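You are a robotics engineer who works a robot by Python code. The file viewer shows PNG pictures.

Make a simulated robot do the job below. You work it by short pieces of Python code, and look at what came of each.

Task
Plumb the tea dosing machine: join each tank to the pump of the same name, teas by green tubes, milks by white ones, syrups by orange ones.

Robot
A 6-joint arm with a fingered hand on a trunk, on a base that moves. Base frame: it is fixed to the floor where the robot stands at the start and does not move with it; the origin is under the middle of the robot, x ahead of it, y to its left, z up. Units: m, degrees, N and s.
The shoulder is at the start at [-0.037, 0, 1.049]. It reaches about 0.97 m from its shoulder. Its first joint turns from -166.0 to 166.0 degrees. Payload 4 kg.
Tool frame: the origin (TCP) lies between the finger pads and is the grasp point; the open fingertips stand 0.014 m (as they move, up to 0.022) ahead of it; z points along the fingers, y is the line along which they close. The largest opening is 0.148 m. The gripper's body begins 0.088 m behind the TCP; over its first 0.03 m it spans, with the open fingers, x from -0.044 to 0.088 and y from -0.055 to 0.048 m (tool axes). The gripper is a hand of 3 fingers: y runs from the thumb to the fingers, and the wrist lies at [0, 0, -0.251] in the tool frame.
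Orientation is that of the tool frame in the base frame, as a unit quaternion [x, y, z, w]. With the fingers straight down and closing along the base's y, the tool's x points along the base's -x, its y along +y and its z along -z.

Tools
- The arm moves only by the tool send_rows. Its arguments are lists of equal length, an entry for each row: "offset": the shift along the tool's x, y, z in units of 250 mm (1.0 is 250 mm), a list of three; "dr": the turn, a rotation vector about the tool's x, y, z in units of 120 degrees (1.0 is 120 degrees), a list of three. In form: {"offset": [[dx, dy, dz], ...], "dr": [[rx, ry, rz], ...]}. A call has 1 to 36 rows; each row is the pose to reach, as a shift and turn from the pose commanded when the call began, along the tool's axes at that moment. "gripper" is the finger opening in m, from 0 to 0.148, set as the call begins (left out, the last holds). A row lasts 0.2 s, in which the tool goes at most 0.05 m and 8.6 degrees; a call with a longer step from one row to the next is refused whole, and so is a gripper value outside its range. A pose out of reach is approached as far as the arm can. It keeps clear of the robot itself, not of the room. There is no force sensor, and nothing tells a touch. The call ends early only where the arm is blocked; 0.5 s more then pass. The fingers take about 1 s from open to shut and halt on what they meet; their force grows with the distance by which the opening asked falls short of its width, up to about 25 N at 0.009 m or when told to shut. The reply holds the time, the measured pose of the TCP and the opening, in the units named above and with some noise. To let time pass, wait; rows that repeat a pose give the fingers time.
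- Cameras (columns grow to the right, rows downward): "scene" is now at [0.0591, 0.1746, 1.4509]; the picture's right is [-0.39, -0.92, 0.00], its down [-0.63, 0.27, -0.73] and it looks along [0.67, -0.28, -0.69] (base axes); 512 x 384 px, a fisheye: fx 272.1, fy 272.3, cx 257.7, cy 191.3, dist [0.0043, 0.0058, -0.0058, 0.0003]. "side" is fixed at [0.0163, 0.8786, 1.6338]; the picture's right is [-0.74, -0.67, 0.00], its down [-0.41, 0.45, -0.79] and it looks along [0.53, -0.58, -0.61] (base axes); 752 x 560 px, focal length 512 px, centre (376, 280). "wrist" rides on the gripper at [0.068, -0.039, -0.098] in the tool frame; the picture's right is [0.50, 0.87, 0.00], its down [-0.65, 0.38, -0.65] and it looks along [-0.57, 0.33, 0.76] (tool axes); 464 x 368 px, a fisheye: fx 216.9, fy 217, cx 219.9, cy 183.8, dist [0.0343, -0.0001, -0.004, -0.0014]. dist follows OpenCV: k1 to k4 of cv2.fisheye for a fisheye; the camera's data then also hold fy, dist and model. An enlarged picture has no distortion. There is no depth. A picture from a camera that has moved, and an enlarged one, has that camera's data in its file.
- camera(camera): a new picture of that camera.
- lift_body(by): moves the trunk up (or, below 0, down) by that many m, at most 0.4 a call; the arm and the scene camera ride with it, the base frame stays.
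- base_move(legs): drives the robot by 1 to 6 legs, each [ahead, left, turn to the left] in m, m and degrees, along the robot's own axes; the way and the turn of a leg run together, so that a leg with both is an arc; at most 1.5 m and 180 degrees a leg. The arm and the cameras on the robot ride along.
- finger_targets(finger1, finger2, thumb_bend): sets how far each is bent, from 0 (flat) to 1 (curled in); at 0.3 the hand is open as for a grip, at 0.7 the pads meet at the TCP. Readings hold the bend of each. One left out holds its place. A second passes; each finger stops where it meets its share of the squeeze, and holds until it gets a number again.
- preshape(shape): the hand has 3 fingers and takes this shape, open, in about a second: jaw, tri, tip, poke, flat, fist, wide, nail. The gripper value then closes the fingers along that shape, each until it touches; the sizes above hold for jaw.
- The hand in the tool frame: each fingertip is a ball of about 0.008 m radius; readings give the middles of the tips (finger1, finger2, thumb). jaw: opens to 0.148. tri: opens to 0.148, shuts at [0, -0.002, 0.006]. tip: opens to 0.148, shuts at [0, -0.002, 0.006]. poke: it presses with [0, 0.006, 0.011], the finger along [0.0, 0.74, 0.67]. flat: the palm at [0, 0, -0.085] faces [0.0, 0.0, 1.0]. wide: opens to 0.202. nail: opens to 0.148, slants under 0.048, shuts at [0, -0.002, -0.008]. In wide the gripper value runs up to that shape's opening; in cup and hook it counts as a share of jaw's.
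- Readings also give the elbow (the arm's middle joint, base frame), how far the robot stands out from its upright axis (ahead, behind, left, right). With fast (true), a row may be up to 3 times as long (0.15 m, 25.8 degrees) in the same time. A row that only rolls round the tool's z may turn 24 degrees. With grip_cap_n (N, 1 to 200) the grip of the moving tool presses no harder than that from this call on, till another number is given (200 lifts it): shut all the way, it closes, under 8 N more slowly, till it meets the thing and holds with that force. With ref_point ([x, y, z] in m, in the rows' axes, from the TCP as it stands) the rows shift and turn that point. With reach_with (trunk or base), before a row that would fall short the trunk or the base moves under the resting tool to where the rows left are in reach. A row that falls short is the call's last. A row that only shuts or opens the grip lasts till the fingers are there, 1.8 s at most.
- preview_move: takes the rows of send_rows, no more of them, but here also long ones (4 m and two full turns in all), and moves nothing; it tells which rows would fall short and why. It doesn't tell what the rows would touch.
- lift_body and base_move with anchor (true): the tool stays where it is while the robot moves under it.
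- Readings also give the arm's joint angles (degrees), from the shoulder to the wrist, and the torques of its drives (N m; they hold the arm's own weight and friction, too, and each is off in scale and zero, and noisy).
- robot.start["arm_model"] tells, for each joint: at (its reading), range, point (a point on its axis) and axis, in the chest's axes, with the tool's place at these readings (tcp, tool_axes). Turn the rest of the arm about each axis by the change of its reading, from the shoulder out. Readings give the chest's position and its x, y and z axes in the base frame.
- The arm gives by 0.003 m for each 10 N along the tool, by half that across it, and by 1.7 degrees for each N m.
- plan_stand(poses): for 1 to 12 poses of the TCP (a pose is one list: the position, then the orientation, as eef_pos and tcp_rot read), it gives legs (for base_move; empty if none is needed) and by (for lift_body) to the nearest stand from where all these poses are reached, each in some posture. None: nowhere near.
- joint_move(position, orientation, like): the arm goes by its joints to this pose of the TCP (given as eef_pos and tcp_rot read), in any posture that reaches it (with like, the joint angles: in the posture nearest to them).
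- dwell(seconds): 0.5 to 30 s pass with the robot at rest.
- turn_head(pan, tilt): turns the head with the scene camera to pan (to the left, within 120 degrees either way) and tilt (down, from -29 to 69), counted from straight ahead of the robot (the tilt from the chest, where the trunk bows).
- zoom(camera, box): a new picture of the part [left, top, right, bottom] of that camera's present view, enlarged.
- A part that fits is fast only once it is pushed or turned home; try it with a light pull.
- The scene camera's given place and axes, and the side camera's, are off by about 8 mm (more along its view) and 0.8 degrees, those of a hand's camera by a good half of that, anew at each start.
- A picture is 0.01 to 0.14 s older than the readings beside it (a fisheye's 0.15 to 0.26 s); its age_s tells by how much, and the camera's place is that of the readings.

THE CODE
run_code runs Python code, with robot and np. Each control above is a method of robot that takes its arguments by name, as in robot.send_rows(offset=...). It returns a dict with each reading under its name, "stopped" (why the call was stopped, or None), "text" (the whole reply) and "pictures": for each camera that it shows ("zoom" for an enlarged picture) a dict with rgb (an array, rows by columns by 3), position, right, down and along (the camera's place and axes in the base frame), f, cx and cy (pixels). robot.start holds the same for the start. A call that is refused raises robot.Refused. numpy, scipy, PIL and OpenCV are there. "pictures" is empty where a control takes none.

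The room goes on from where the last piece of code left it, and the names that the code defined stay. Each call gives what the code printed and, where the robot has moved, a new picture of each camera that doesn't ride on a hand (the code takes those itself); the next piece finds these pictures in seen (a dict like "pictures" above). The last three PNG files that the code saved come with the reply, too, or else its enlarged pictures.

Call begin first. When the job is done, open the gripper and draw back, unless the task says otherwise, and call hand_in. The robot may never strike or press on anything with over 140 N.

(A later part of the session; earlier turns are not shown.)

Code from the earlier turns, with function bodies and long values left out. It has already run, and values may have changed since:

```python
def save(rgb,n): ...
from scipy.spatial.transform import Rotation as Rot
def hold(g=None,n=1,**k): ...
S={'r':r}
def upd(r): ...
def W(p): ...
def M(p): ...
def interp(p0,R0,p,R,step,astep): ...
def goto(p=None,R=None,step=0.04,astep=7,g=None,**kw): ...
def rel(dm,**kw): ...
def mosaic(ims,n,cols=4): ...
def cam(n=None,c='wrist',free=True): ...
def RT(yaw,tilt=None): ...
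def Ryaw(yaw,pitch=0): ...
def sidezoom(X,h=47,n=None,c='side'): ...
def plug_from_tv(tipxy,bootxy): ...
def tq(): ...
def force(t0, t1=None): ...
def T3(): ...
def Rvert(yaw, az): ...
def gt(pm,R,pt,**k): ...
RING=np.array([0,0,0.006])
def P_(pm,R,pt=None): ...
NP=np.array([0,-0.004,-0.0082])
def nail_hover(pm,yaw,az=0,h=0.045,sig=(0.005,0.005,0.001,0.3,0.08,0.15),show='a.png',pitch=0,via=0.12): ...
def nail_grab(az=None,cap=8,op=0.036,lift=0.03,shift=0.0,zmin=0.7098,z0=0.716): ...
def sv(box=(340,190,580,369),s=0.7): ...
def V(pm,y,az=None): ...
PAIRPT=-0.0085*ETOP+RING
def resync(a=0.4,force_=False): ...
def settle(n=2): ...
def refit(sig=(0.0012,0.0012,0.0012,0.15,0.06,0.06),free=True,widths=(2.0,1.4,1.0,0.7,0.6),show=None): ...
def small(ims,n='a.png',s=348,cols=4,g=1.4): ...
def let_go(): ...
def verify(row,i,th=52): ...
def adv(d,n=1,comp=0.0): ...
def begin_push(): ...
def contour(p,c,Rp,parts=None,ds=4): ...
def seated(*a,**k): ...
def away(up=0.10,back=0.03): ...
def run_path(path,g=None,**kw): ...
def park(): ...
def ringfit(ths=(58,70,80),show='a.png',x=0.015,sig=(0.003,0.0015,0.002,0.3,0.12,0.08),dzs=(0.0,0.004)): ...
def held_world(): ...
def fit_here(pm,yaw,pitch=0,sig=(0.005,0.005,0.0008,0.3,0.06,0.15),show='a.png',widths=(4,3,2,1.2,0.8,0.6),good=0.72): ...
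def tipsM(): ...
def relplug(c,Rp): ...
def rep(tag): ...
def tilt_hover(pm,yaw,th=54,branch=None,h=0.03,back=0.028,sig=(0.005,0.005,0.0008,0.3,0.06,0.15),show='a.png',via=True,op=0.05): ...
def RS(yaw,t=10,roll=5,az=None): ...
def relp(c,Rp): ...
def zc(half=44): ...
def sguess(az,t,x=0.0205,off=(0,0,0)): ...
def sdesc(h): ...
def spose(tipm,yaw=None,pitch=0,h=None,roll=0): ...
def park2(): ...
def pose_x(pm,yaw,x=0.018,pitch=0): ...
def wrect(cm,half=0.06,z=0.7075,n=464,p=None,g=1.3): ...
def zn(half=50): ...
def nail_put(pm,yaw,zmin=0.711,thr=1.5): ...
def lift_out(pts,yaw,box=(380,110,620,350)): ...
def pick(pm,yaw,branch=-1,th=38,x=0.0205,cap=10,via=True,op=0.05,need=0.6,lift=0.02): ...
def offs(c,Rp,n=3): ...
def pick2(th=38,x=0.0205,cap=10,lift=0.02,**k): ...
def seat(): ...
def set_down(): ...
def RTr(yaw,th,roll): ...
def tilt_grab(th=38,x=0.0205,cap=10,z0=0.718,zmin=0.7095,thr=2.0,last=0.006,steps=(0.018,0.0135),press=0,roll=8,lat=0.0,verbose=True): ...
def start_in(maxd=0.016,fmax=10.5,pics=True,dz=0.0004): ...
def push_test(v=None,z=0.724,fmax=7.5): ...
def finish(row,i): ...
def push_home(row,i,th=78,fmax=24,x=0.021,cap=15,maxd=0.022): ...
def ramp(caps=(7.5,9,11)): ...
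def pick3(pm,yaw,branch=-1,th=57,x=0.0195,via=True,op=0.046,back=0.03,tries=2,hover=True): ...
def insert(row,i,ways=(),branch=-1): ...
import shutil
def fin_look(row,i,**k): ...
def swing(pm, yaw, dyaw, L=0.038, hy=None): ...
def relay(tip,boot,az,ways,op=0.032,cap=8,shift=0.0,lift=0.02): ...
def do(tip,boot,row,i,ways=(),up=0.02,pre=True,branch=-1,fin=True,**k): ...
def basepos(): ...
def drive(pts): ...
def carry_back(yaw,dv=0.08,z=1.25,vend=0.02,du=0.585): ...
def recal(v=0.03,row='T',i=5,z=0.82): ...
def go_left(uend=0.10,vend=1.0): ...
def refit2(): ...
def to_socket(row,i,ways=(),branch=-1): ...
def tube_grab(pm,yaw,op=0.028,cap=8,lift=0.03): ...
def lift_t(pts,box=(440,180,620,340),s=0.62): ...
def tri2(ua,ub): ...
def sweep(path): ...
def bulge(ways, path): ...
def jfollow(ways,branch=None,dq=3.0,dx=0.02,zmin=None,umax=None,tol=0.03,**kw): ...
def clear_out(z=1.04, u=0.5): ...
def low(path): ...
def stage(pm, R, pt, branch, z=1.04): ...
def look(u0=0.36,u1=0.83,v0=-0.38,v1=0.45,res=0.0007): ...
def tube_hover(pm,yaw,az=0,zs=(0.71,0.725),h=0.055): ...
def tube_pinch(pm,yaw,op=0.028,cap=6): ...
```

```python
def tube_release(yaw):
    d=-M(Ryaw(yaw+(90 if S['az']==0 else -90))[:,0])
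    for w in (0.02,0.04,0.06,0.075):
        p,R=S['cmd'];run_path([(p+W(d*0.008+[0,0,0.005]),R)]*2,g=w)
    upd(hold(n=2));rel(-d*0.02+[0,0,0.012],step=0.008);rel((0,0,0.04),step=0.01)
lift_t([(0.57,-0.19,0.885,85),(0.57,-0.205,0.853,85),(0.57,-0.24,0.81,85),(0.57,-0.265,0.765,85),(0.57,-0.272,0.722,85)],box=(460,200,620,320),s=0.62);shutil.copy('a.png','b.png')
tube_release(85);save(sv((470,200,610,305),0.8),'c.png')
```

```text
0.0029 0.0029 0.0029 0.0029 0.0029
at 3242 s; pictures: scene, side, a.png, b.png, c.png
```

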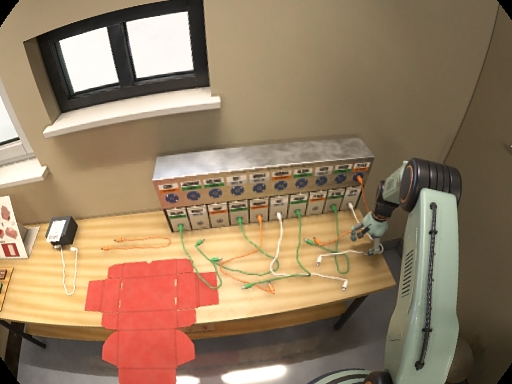

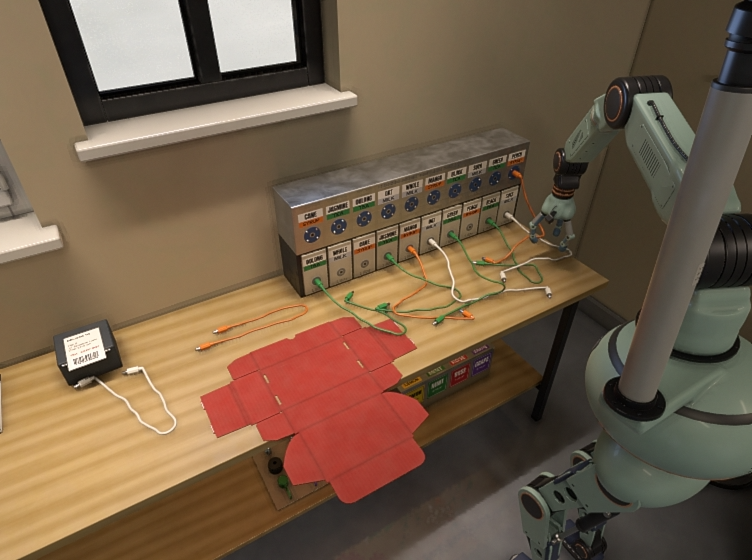

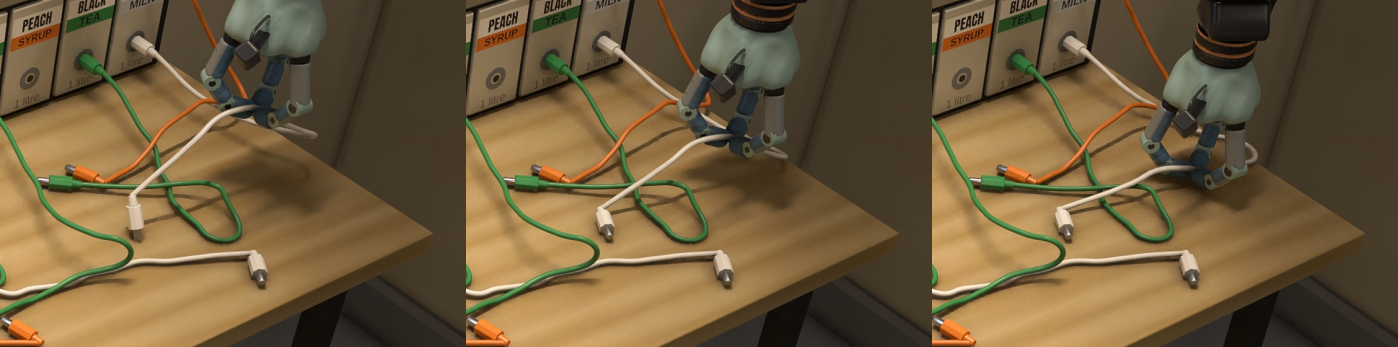

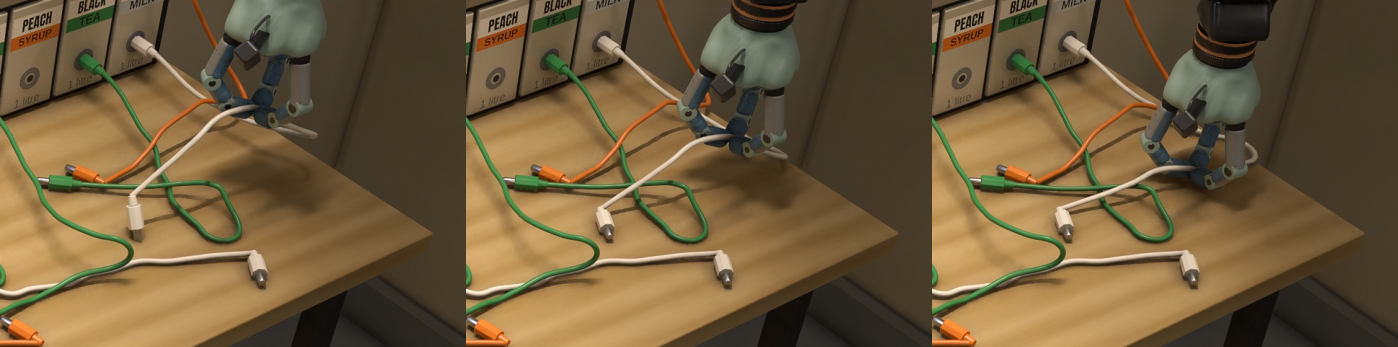

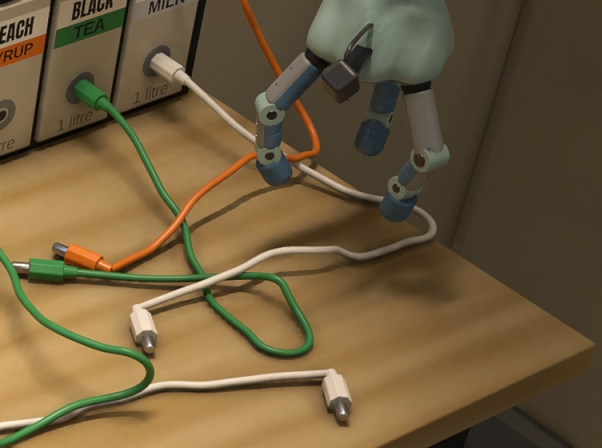

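```python
look(0.40,0.83,-0.40,0.12,0.0005)
```

```text
at 3247 s; pictures: scene, side, a.png
```

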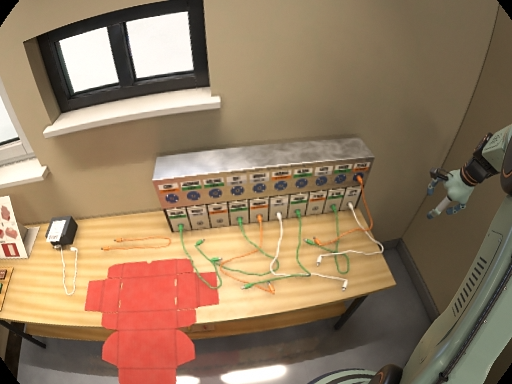

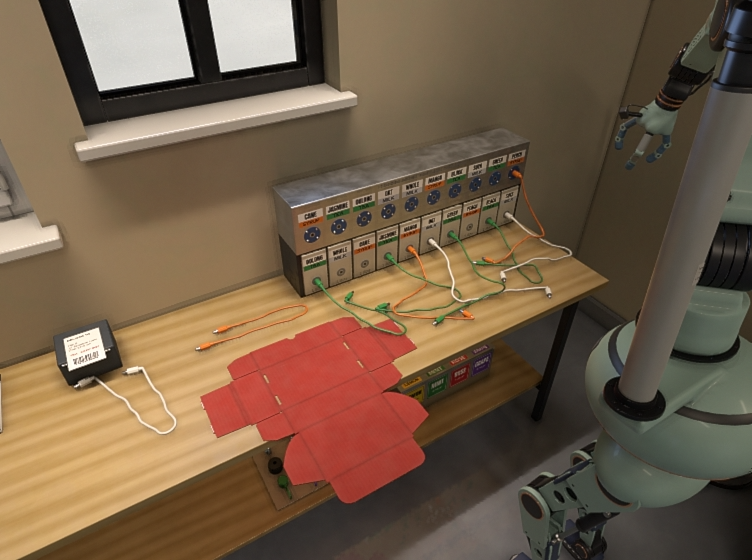

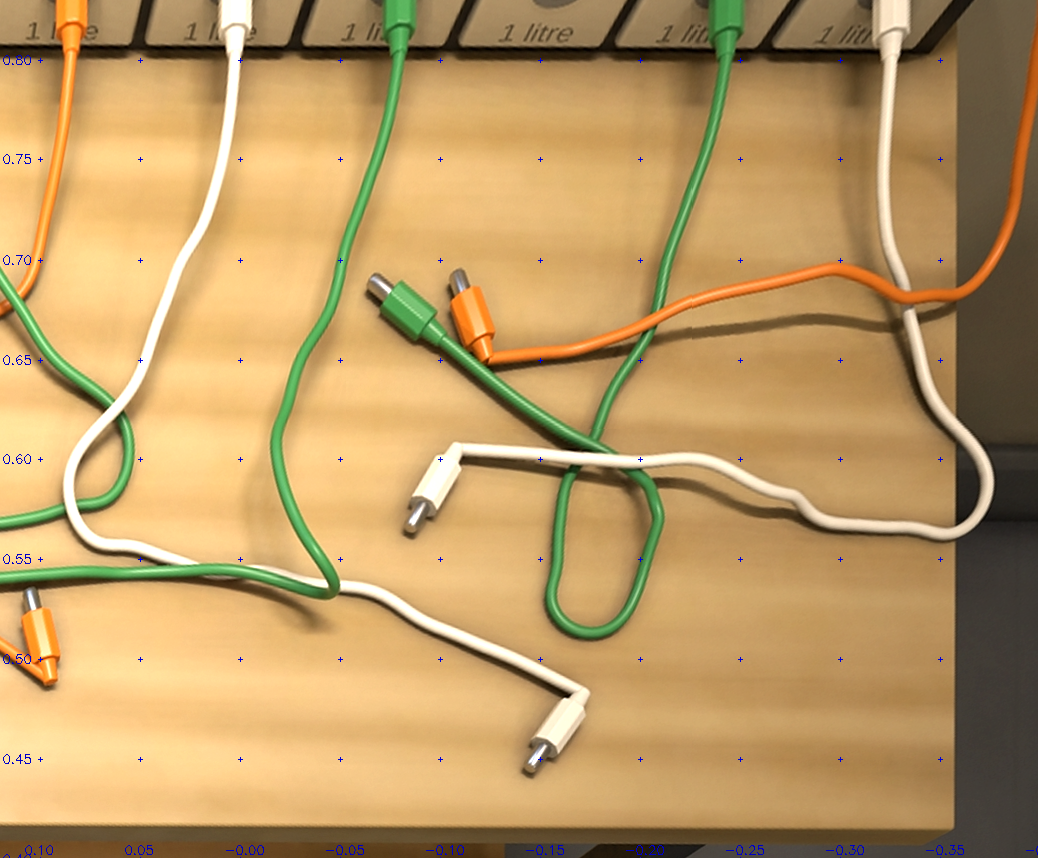

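```python
def to_vert(pm,hy,az=0,pt=None,h=0.05):
    pt=RING if pt is None else pt;R=Rvert(hy,az);pm=np.array(pm,float);m=M(S['cmd'][0])
    if S['r']['joint angles'][5]<0 or np.linalg.norm(m[:2]-pm[:2])>0.12 or m[2]>0.95 or np.degrees(Rot.from_matrix(S['cmd'][1].T@R).magnitude())>50:
        clear_out();stage(pm,R,pt,1);jfollow([P_((min(pm[0],0.62),pm[1],0.89),R,pt)],1,dq=3,dx=0.025)
    jfollow([P_(pm+[0,0,h],R,pt)],1,dq=3,dx=0.025)
def slide(pm,to,hy=0,az=180,f=2.5):
    if S['r']['shape']!='jaw': upd(robot.preshape(shape='jaw'))
    upd(hold(0.001,n=3,grip_cap_n=8));pm=np.array([pm[0],pm[1],0.712]);to_vert(pm,hy,az);R=Rvert(hy,az);pm[2]=0.735;gt(pm,R,RING,step=0.008);upd(hold(n=2));t0=tq();log=[]
    for z in np.arange(0.731,0.7185,-0.0008):
        pm[2]=z;gt(pm,R,RING);upd(hold(n=1));F=force(t0);log.append((round(z,4),round(F[2],1)))
        if F[2]>f: break
    print(log[-3:]);q=np.array([to[0],to[1],pm[2]]);gt(q,R,RING,step=0.005);upd(hold(n=1));print(force(t0).round(1))
    q[2]=0.765;gt(q,R,RING,step=0.008);upd(hold(0.07,n=3));return wrect(q,0.085,0.712)
im=slide((0.672,-0.1175),(0.715,-0.14),hy=10);save(im,'a.png')
```

```text
[(np.float64(0.7302), np.float64(1.5)), (np.float64(0.7294), np.float64(2.5)), (np.float64(0.7286), np.float64(3.8))]
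[-0.5 -0.1 -1.7]
at 3274 s; pictures: scene, side, a.png
```

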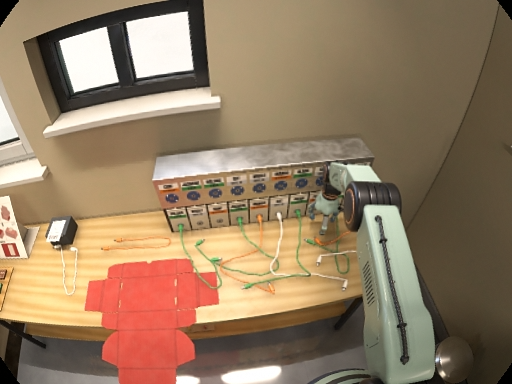

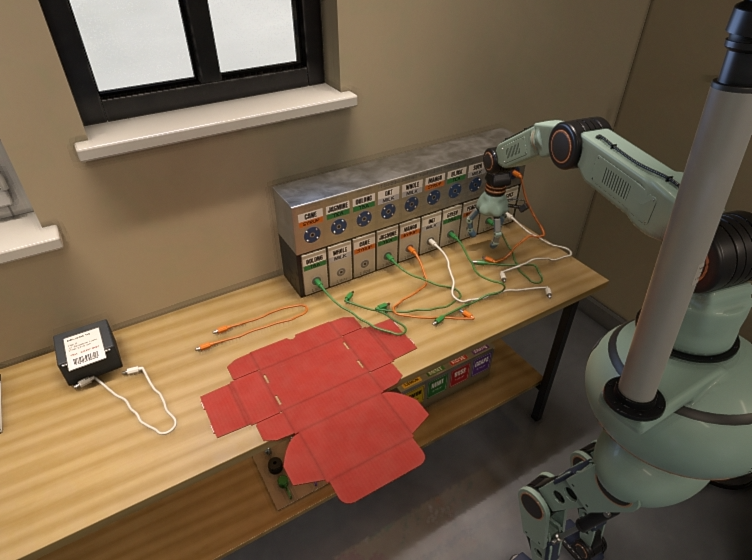

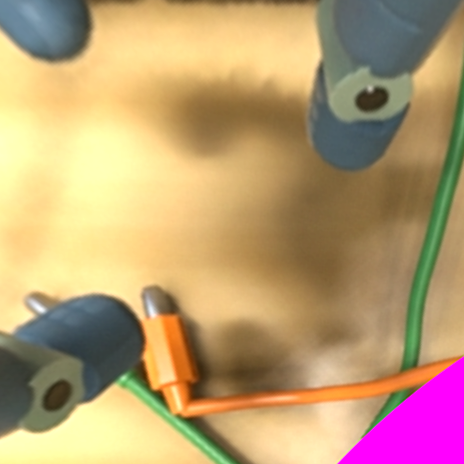

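```python
pm,yaw=plug_from_tv((151,288),(180,412));print(pm,yaw)
nail_hover(pm,yaw,az=180,via=0)
```

```text
[ 0.6674 -0.1167  0.712 ] 13.163232489699496
plug [ 0.6702 -0.1171  0.7127] [16.4 -4.8] {'x': [0.5, -1.2, 0.9, 8.2, 5.0, 2.9], 'inl': 140, 'n': 162, 'mad': 0.073}
at 3280 s; pictures: scene, side, a.png
```

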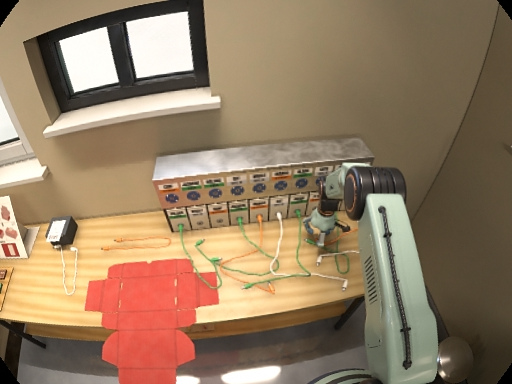

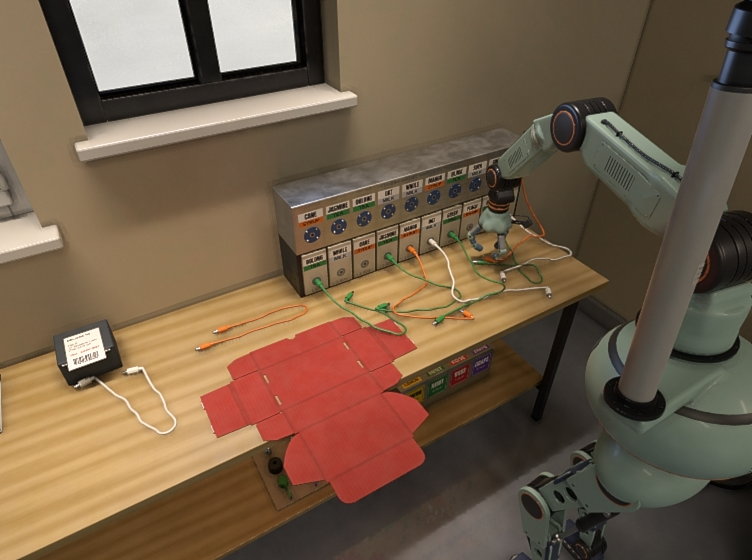

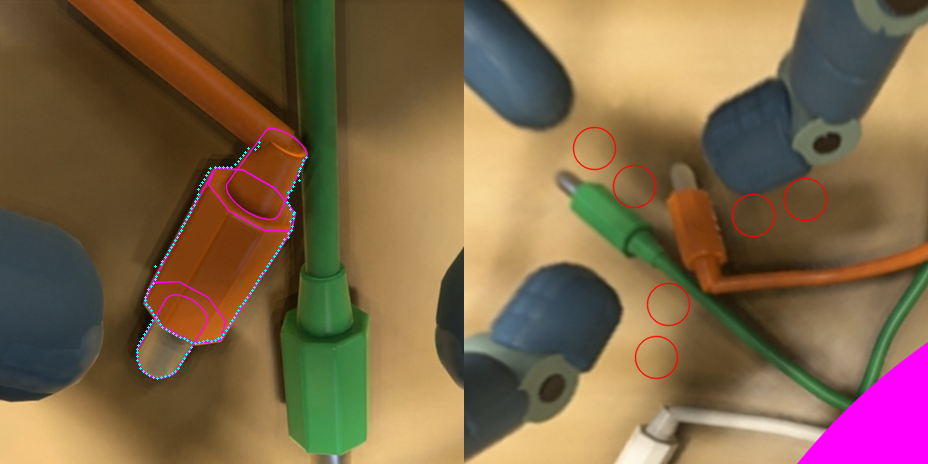

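```python
im=wrect((0.672,-0.10),0.085,0.712,p=S['p']);c0=np.array([0.6702,-0.1171])
def px(x,y): return (232-((c0[1]-(x-696)*0.000366)+0.10)/0.000366, 232-((c0[0]-(y-232)*0.000366)-0.672)/0.000366)
print(relay(px(560,174),px(660,262),180,[(0.655,-0.075,0.74,54),(0.632,-0.065,0.74,58)],op=0.028))
```

```text
plug [ 0.6744 -0.0861  0.713 ] [50.5 -1.7] {'x': [1.4, 0.3, 1.0, 10.3, 1.9, 1.7], 'inl': 162, 'n': 165, 'mad': 0.071}
[(0.7136, 1.1), (0.7128, 1.7)] width 0.0166 0.014 [[-5.9, -11.5, -10.6], [-8.2, 14.2, -6.4], [14.7, -2.4, -7.8]]
width 0.0139
put at 0.7130000000000003
True
at 3312 s; pictures: scene, side, b.png, a.png
```

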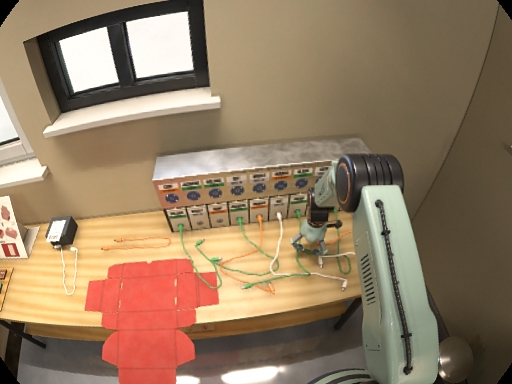

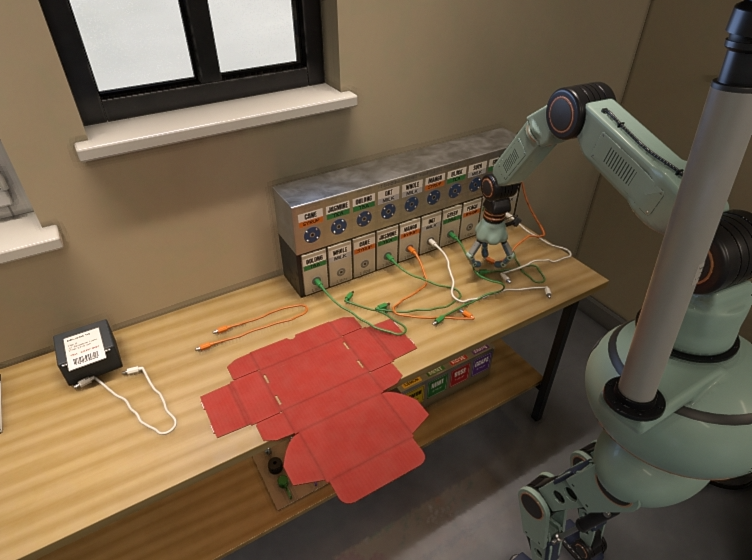

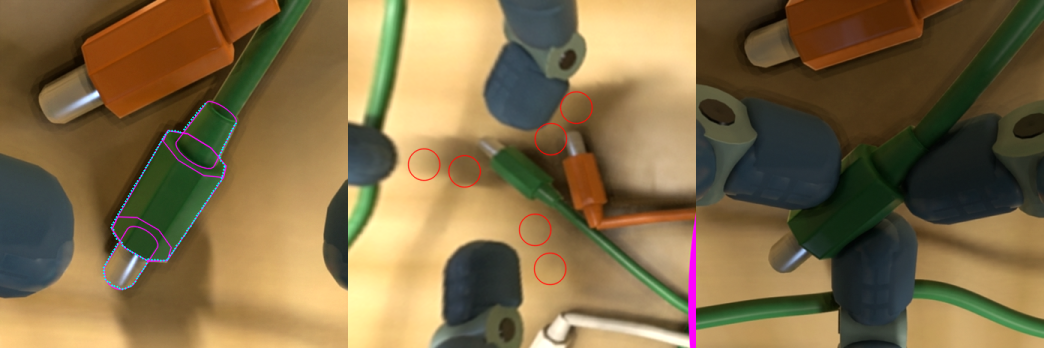

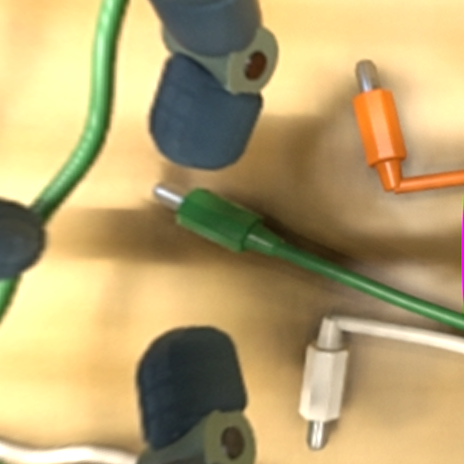

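```python
print(relay((365,60),(392,190),180,[(0.69,-0.115,0.74,35),(0.705,-0.112,0.74,50)],op=0.03))
```

```text
plug [ 0.6678 -0.1191  0.7122] [13.8 -1.4] {'x': [-1.1, 0.2, 0.3, 11.7, 1.6, 1.9], 'inl': 150, 'n': 166, 'mad': 0.107}
[(0.7136, 1.4), (0.7128, 2.2)] width 0.018 0.0139 [[-5.2, -11.6, -8.6], [-8.4, 14.9, -8.1], [10.4, -0.7, -10.1]]
width 0.0138
put at 0.7145000000000002
True
at 3342 s; pictures: scene, side, b.png, a.png
```

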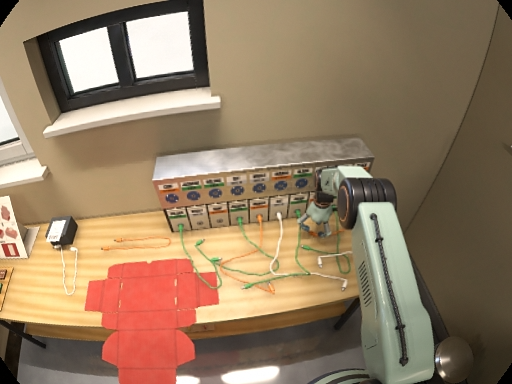

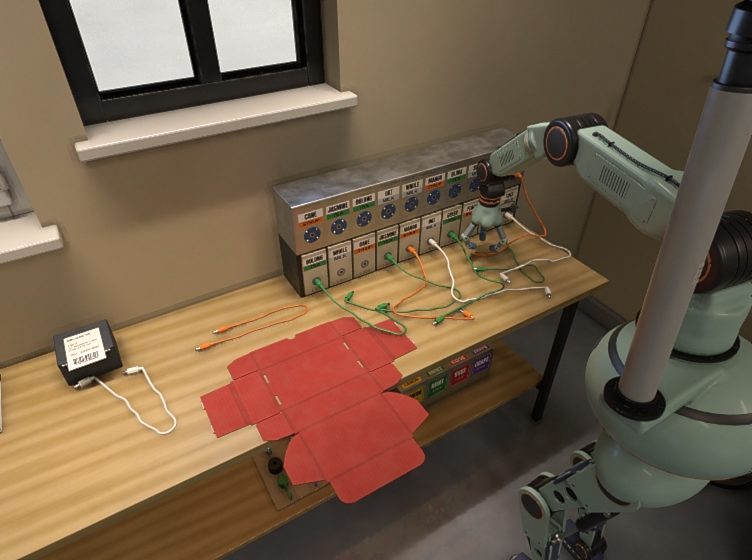

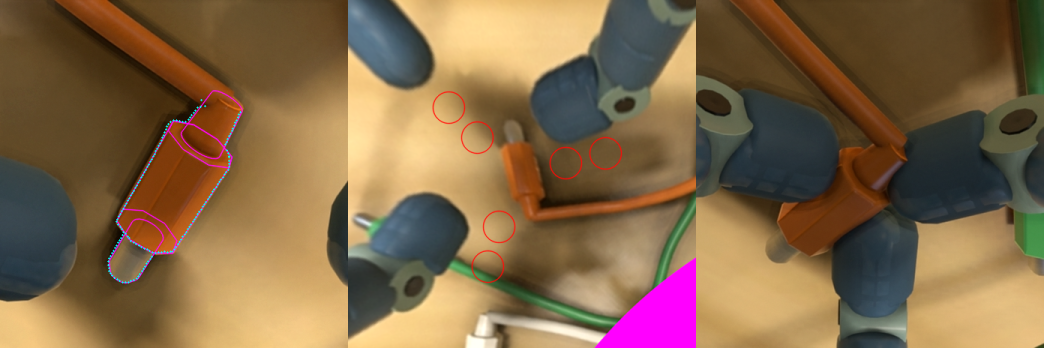

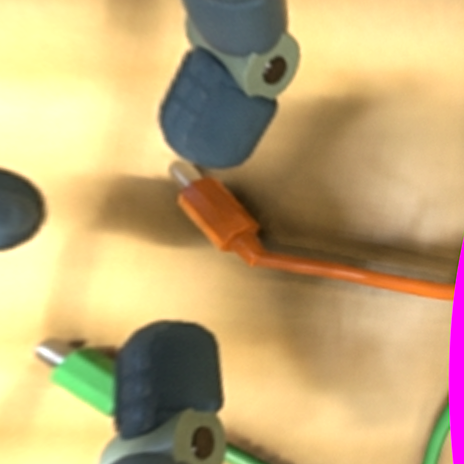

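```python
def line(g,branch=None,step=0.06,**k):
    p0,R0=S['cmd'];return jfollow(interp(p0,R0,g[0],g[1],step,25),branch,**{**dict(dq=3.5,dx=0.025),**k})
def do(tip,boot,row,i,ways=(),up=0.02,branch=-1,fin=True,pmy=None,**k):
    pm,yaw=pmy or plug_from_tv(tip,boot);print(pm,yaw);d=M(Ryaw(yaw)[:,0]);R=RT(yaw,57)
    clear_out()
    if S['r']['shape']!='jaw': upd(robot.preshape(shape='jaw'))
    upd(hold(0.046,n=1));stage(pm-0.045*d,R,PAIRPT,branch);line(P_(pm-0.045*d+[0,0,0.11],R,PAIRPT),branch)
    if not pick3(pm,yaw,branch=branch,via=False,**k): return False
    return carry(row,i,ways,up,fin,branch)
def carry(row,i,ways=(),up=0.02,fin=True,branch=-1):
    p1=list(S['pims']);rel((0,0,up),step=0.006);S['iims']=[]
    ok=insert(row,i,[pose_x(w[:3],w[3]) for w in ways],branch);small(p1[:1]+p1[-1:]+(S['iims'][1:2]+S['iims'][-1:] if S['iims'] else S['ims']),'c.png',g=1.15)
    if ok and fin: return fin_look(row,i)
    return ok
print(do((174,165),(254,260),'T',7,ways=[(0.715,-0.125,0.755,20)]))
```

```text
[ 0.7087 -0.1083  0.712 ] 40.10090754621221
plug [ 0.71   -0.1093  0.7127] [41.9 -5.2] {'x': [0.3, -1.7, 0.7, 3.5, 5.3, 1.6], 'inl': 116, 'n': 122, 'mad': 0.065}
shut [-0.6  0.9  2.4] 0.0127 [[-16.3, -13.7, 3.2], [-17.6, 11.0, 2.5], [-12.2, -0.7, 16.9]] 24.8
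eff tilt 62.4 side 0.9 tip [ 6.7  3.5 35.9] fingers [[-20.0, -12.9, 1.9], [-20.0, 13.1, -0.3], [-12.7, -0.0, 17.6]] {'x': [0.5, -0.0, 0.9, 0.9, 3.4, 0.9], 'inl': 95, 'n': 104, 'mad': 0.065} 0.0143
held True 26.0 seat 0.8
refit eff tilt 62.3 side 0.7 tip [ 6.7  4.5 36.5] fingers [[-19.0, -13.4, 1.7], [-19.7, 13.2, 0.6], [-16.6, 0.3, 15.5]] 83 97 0.056 26.7
ramped True seat 1.2
t 3391.2 M [ 0.7446 -0.1421  0.7617] q [17.7, 72.5, 0.0, 89.4, -19.9, -49.9, 66.6] w 0.0126 err [ 0.26 -0.07 -0.44] [-0.07  0.11 -0.12]
refit eff tilt 62.5 side 0.5 tip [ 6.5  4.5 36.6] fingers [[-19.0, -13.4, 1.7], [-19.8, 13.2, 0.6], [-16.7, 0.3, 15.5]] 77 95 0.1 26.7
sockets ['T7'] off [0.4 0.2 0.4] res 0.0
refit eff tilt 61.9 side 1.3 tip [ 7.   4.3 36.1] fingers [[-18.9, -13.3, 1.6], [-19.3, 13.4, 0.5], [-16.2, 0.4, 15.3]] 85 98 0.083 26.7
sockets ['T7'] off [0.5 0.5 0.3] res 0.0
tipoff [-11.1   0.3   0.9]
[(2, 1.7, 0.4, -0.2, -0.1), (4, 4.9, -0.4, 0.1, 0.1), (6, 6.7, -0.4, 0.0, 0.1), (8, 8.6, -1.0, -0.0, -0.6), (10, 10.4, -4.1, 0.1, 1.0), (12, 11.5, -6.1, 0.4, 1.0), (14, 11.7, -4.7, 0.1, 0.7), (16, 15.0, -8.9, 0.1, 1.7), (18, 15.4, -10.0, 0.4, 1.1)] [[-6.0, -12.8, 5.2], [-6.6, 11.1, 6.0], [4.6, 0.6, 1.0]] 23.9
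body front to face 3.5 mm v,z [-0.1  0.3] [ 1.  -1.5] {'x': [-2.5, -0.5, 0.7, -1.0, 1.5, 1.3], 'inl': 122, 'n': 122, 'mad': 0.057}
[1.  1.9 0.9] [[-6.3, -11.4, 5.7], [-6.0, 11.1, 5.5], [12.3, -0.7, 5.6]]
click False [(0, 0.3, 0.9, 1.2, 0.2), (2, 0.5, -1.9, 0.4, 0.3), (4, 1.7, -7.2, 0.4, 1.8), (6, 2.2, -9.6, 0.7, 1.6), (8, 2.9, -11.9, 0.9, 1.9), (10, 5.1, -11.3, 0.8, 1.0), (12, 7.5, -11.4, 0.5, -0.4), (14, 8.1, -14.5, 0.4, 0.9), (16, 9.2, -18.7, -0.4, 0.8), (18, 7.9, -22.5, -0.2, 1.8), (20, 9.8, -25.0, 0.5, 2.7)] [[-7.8, -10.4, 4.6], [-6.8, 11.1, 5.8], [11.2, 0.2, 5.1]]
body front to face -1.5 mm v,z [-0.3 -0.1] [0.5 0.5] {'x': [4.5, -0.5, -0.2, 4.6, -0.4, 0.8], 'inl': 129, 'n': 128, 'mad': 0.088}
HOME T 7
True
at 3437 s; pictures: scene, side, c.png, b.png, a.png
```

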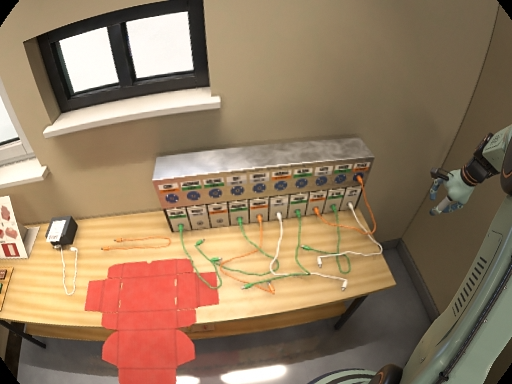

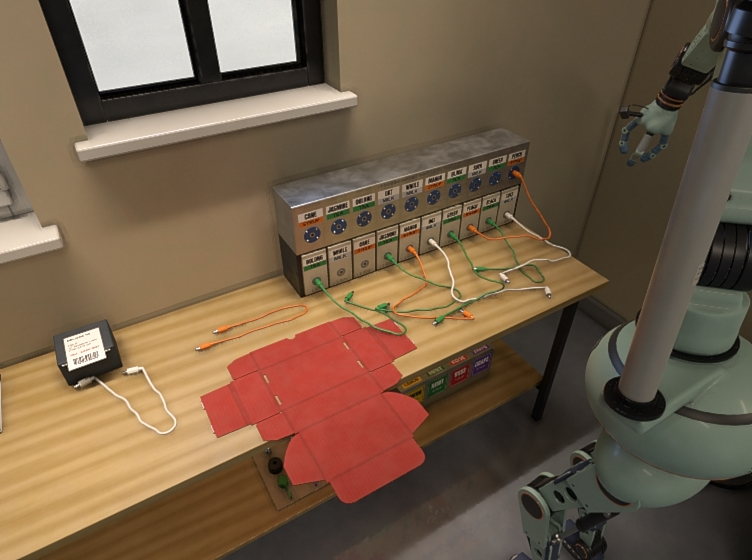

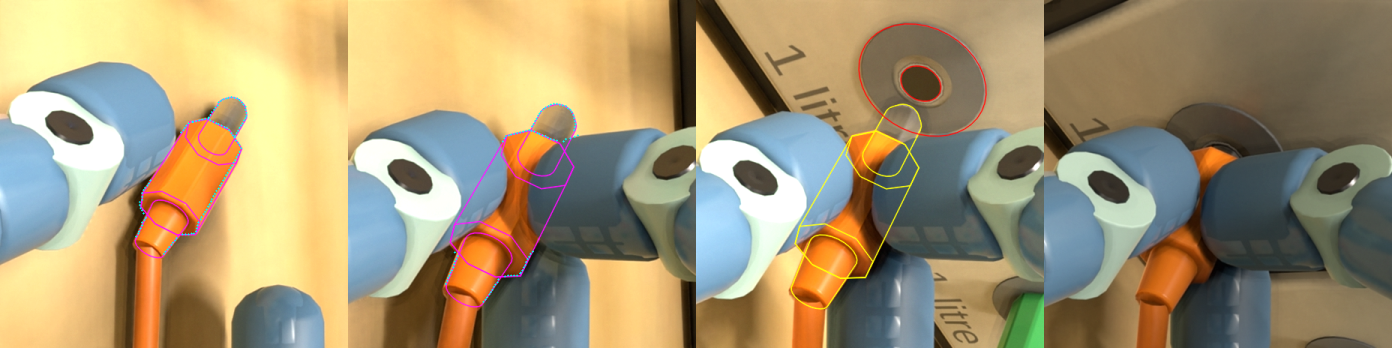

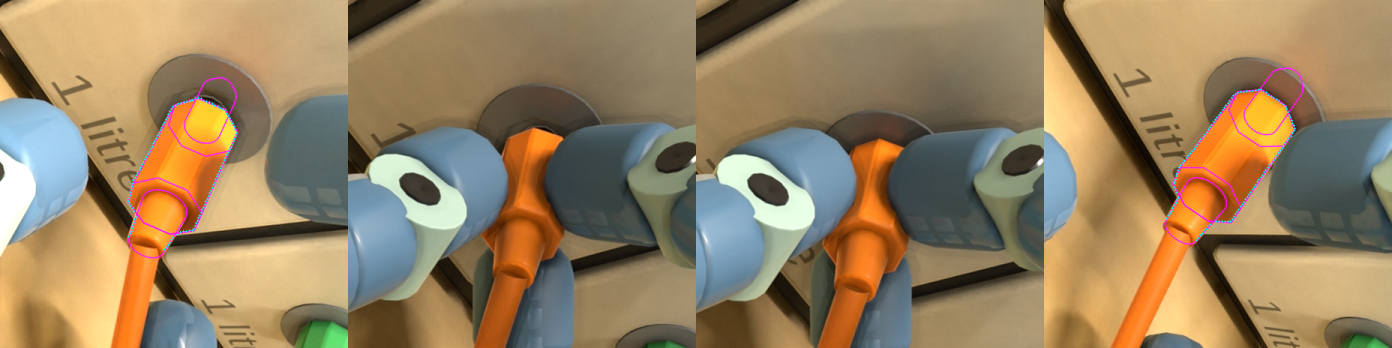

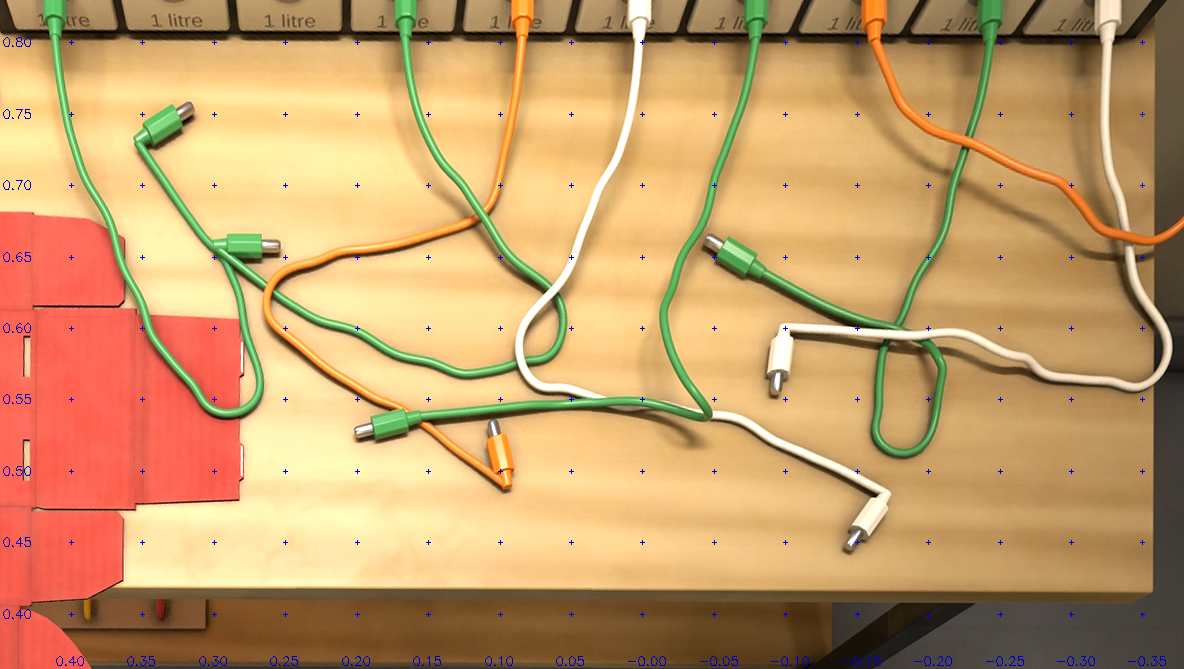

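```python
def nail_hover2(pm,yaw,az,**k):
    if S['r']['shape']!='nail':
        upd(robot.preshape(shape='nail'))
    upd(hold(0.046,n=1));to_vert(pm,yaw,az,NP,h=0.07);return nail_hover(pm,yaw,az=az,via=0,**k)
def relay(tip,boot,az,ways,op=0.032,cap=8,shift=0.0,lift=0.02,pmy=None,put=True):
    pm,yaw=pmy or plug_from_tv(tip,boot);nail_hover2(pm,yaw,az,show=None);ims=list(S['ims'])
    if S['info']['inl']<80: mosaic(ims,'a.png');print('poor fit');return False
    w=nail_grab(cap=cap,op=op,lift=lift,shift=shift);ims+=S['ims']
    if w<0.008: small(ims);print('not held');return False
    small(ims,'b.png',g=1.1);jfollow([V(w_[:3],w_[3]) for w_ in ways],1,dq=2,dx=0.012);print('width',S['r']['width'])
    if put: save(nail_put(ways[-1][:2],ways[-1][3]),'a.png')
    return True
print(relay((775,395),(783,329),0,[(0.60,-0.10,0.765,130),(0.645,-0.115,0.765,85),(0.675,-0.13,0.745,62)]))
```

```text
plug [ 0.5795 -0.0961  0.7121] [173.2   3.4] {'x': [-0.7, 0.4, -0.0, -7.4, -3.4, -0.1], 'inl': 139, 'n': 159, 'mad': 0.043}
[(0.712, 0.1), (0.7112, 2.4)] width 0.0203 0.02 [[-8.6, -13.5, -9.7], [-8.8, 15.6, -9.0], [14.9, 0.3, -9.6]]
width 0.0186
put at 0.7115000000000004
True
at 3488 s; pictures: scene, side, b.png, a.png
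```

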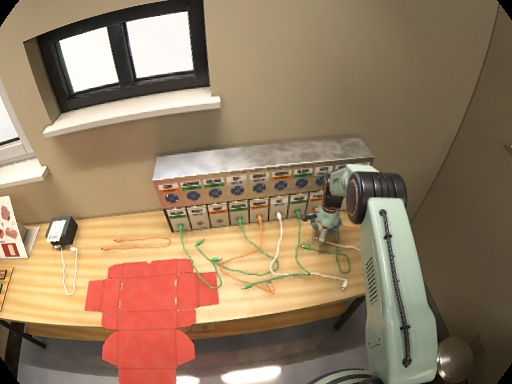

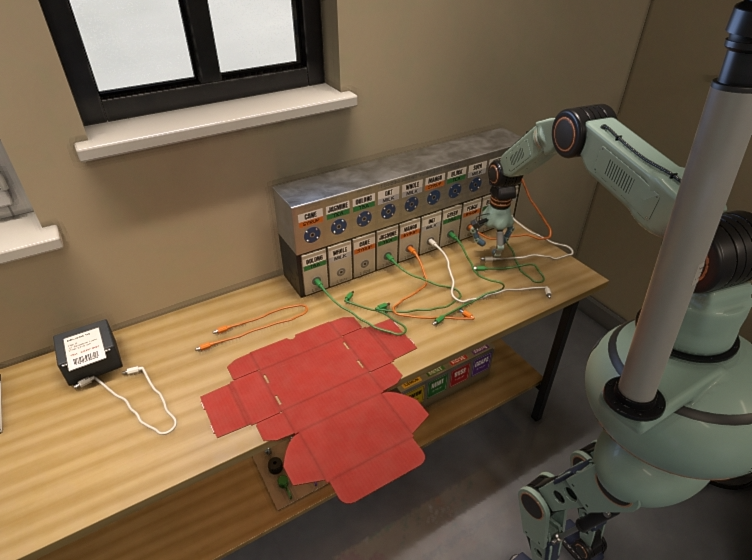

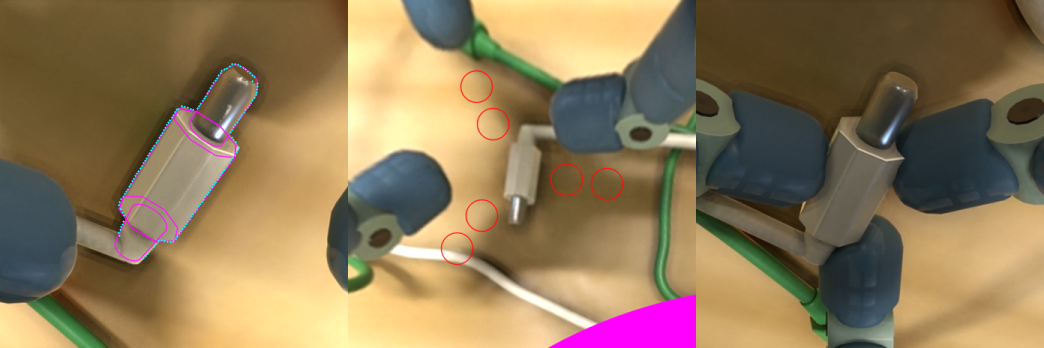

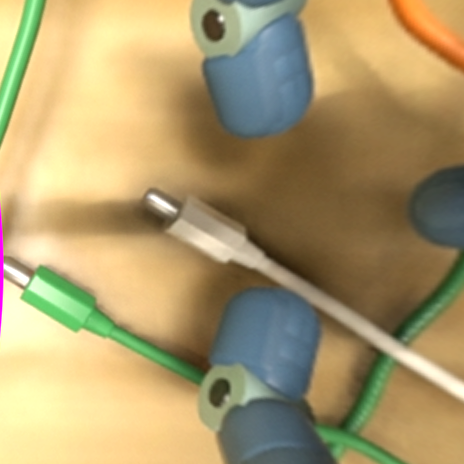

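```python
print(do((146,195),(263,262),'P',7,ways=[(0.668,-0.125,0.78,45),(0.672,-0.135,0.86,20),(0.715,-0.143,0.90,0)]))
```

```text
[ 0.674  -0.1238  0.712 ] 60.20240870917617
plug [ 0.6747 -0.122   0.7132] [57.7 -2.9] {'x': [1.9, 0.3, 1.2, -0.2, 2.9, -2.5], 'inl': 86, 'n': 112, 'mad': 0.14}
shut [-0.7  0.1  2.1] 0.0167 [[-19.4, -14.2, 1.6], [-20.4, 12.7, 1.2], [-14.0, -0.8, 15.8]] 27.0
eff tilt 63.8 side 0.7 tip [ 7.8  4.9 37.7] fingers [[-22.3, -13.9, 0.6], [-21.6, 12.9, 0.1], [-16.1, 0.4, 15.7]] {'x': [2.4, 0.6, 1.0, -3.7, 4.7, 0.9], 'inl': 71, 'n': 95, 'mad': 0.122} 0.0142
held True 26.8 seat 0.4
refit eff tilt 63.1 side 0.5 tip [ 8.1  5.3 37.9] fingers [[-21.3, -13.1, 2.4], [-22.0, 13.0, 0.2], [-17.6, -0.3, 15.4]] 61 79 0.054 26.2
ramped True seat 1.3
t 3536.1 M [ 0.7417 -0.1424  0.9118] q [18.6, 51.5, 0.0, 103.5, -24.0, -44.5, 71.0] w 0.0147 err [-0.32 -0.19 -0.7 ] [0.14 0.06 0.1 ]
refit eff tilt 60.5 side 1.2 tip [ 9.   5.5 36.9] fingers [[-21.9, -13.3, 1.6], [-22.1, 13.4, 0.5], [-18.2, 1.2, 15.0]] 57 79 0.058 26.7
sockets ['P7'] off [ 0.1 -0.   0.2] res 0.0
refit eff tilt 60.7 side 1.6 tip [ 9.4  5.6 36.5] fingers [[-21.9, -13.1, 0.9], [-21.8, 13.6, -0.2], [-18.2, 1.4, 14.3]] 63 78 0.099 26.7
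sockets ['P7'] off [ 0.2  0.6 -0.2] res 0.0
tipoff [-10.6  -0.6   0.9]
[(2, 0.8, -1.5, 0.4, 0.8), (4, 3.6, 0.3, -0.0, 0.0), (6, 6.5, -1.8, 0.2, 0.9), (8, 7.7, -4.3, 0.3, 1.0), (10, 8.9, -5.3, 0.1, 1.3), (12, 10.0, -4.4, -0.4, 0.8), (14, 12.3, -6.6, 0.5, 1.4), (16, 13.3, -8.9, 0.4, 1.5), (18, 13.8, -11.6, 0.6, 2.2)] [[-6.0, -14.1, 5.4], [-7.0, 11.8, 4.7], [6.4, 0.5, 2.6]] 25.9
body front to face 5.2 mm v,z [0.9 0.5] [-0.5  1.1] {'x': [-0.2, 0.9, 0.2, -5.6, -1.1, -0.2], 'inl': 117, 'n': 126, 'mad': 0.117}
[0.7 0.3 0.2] [[-7.6, -12.2, 6.1], [-7.0, 12.3, 5.9], [11.3, -0.0, 4.7]]
click False [(0, 0.5, 0.5, 0.5, 0.3), (2, 0.8, -1.3, 0.3, 0.0), (4, 1.8, -6.3, 0.1, 0.2), (6, 2.2, -12.4, 0.3, 1.3), (8, 2.4, -12.1, 0.5, -0.0), (10, 7.7, -11.4, 0.5, 0.7), (12, 8.0, -14.5, 0.9, 1.0), (14, 8.3, -15.6, 1.2, 0.3), (16, 7.9, -19.3, 0.4, 1.6), (18, 9.0, -23.2, 0.5, 2.0), (20, 9.7, -24.7, 0.9, 3.1)] [[-8.9, -10.7, 4.5], [-6.7, 12.3, 5.0], [9.4, 0.5, 3.2]]
body front to face 0.2 mm v,z [0.4 0.6] [-1.1 -1.1] {'x': [2.8, 0.9, 0.6, 16.2, 0.5, -1.3], 'inl': 125, 'n': 129, 'mad': 0.09}
HOME P 7
True
at 3584 s; pictures: scene, side, c.png, b.png, a.png
```

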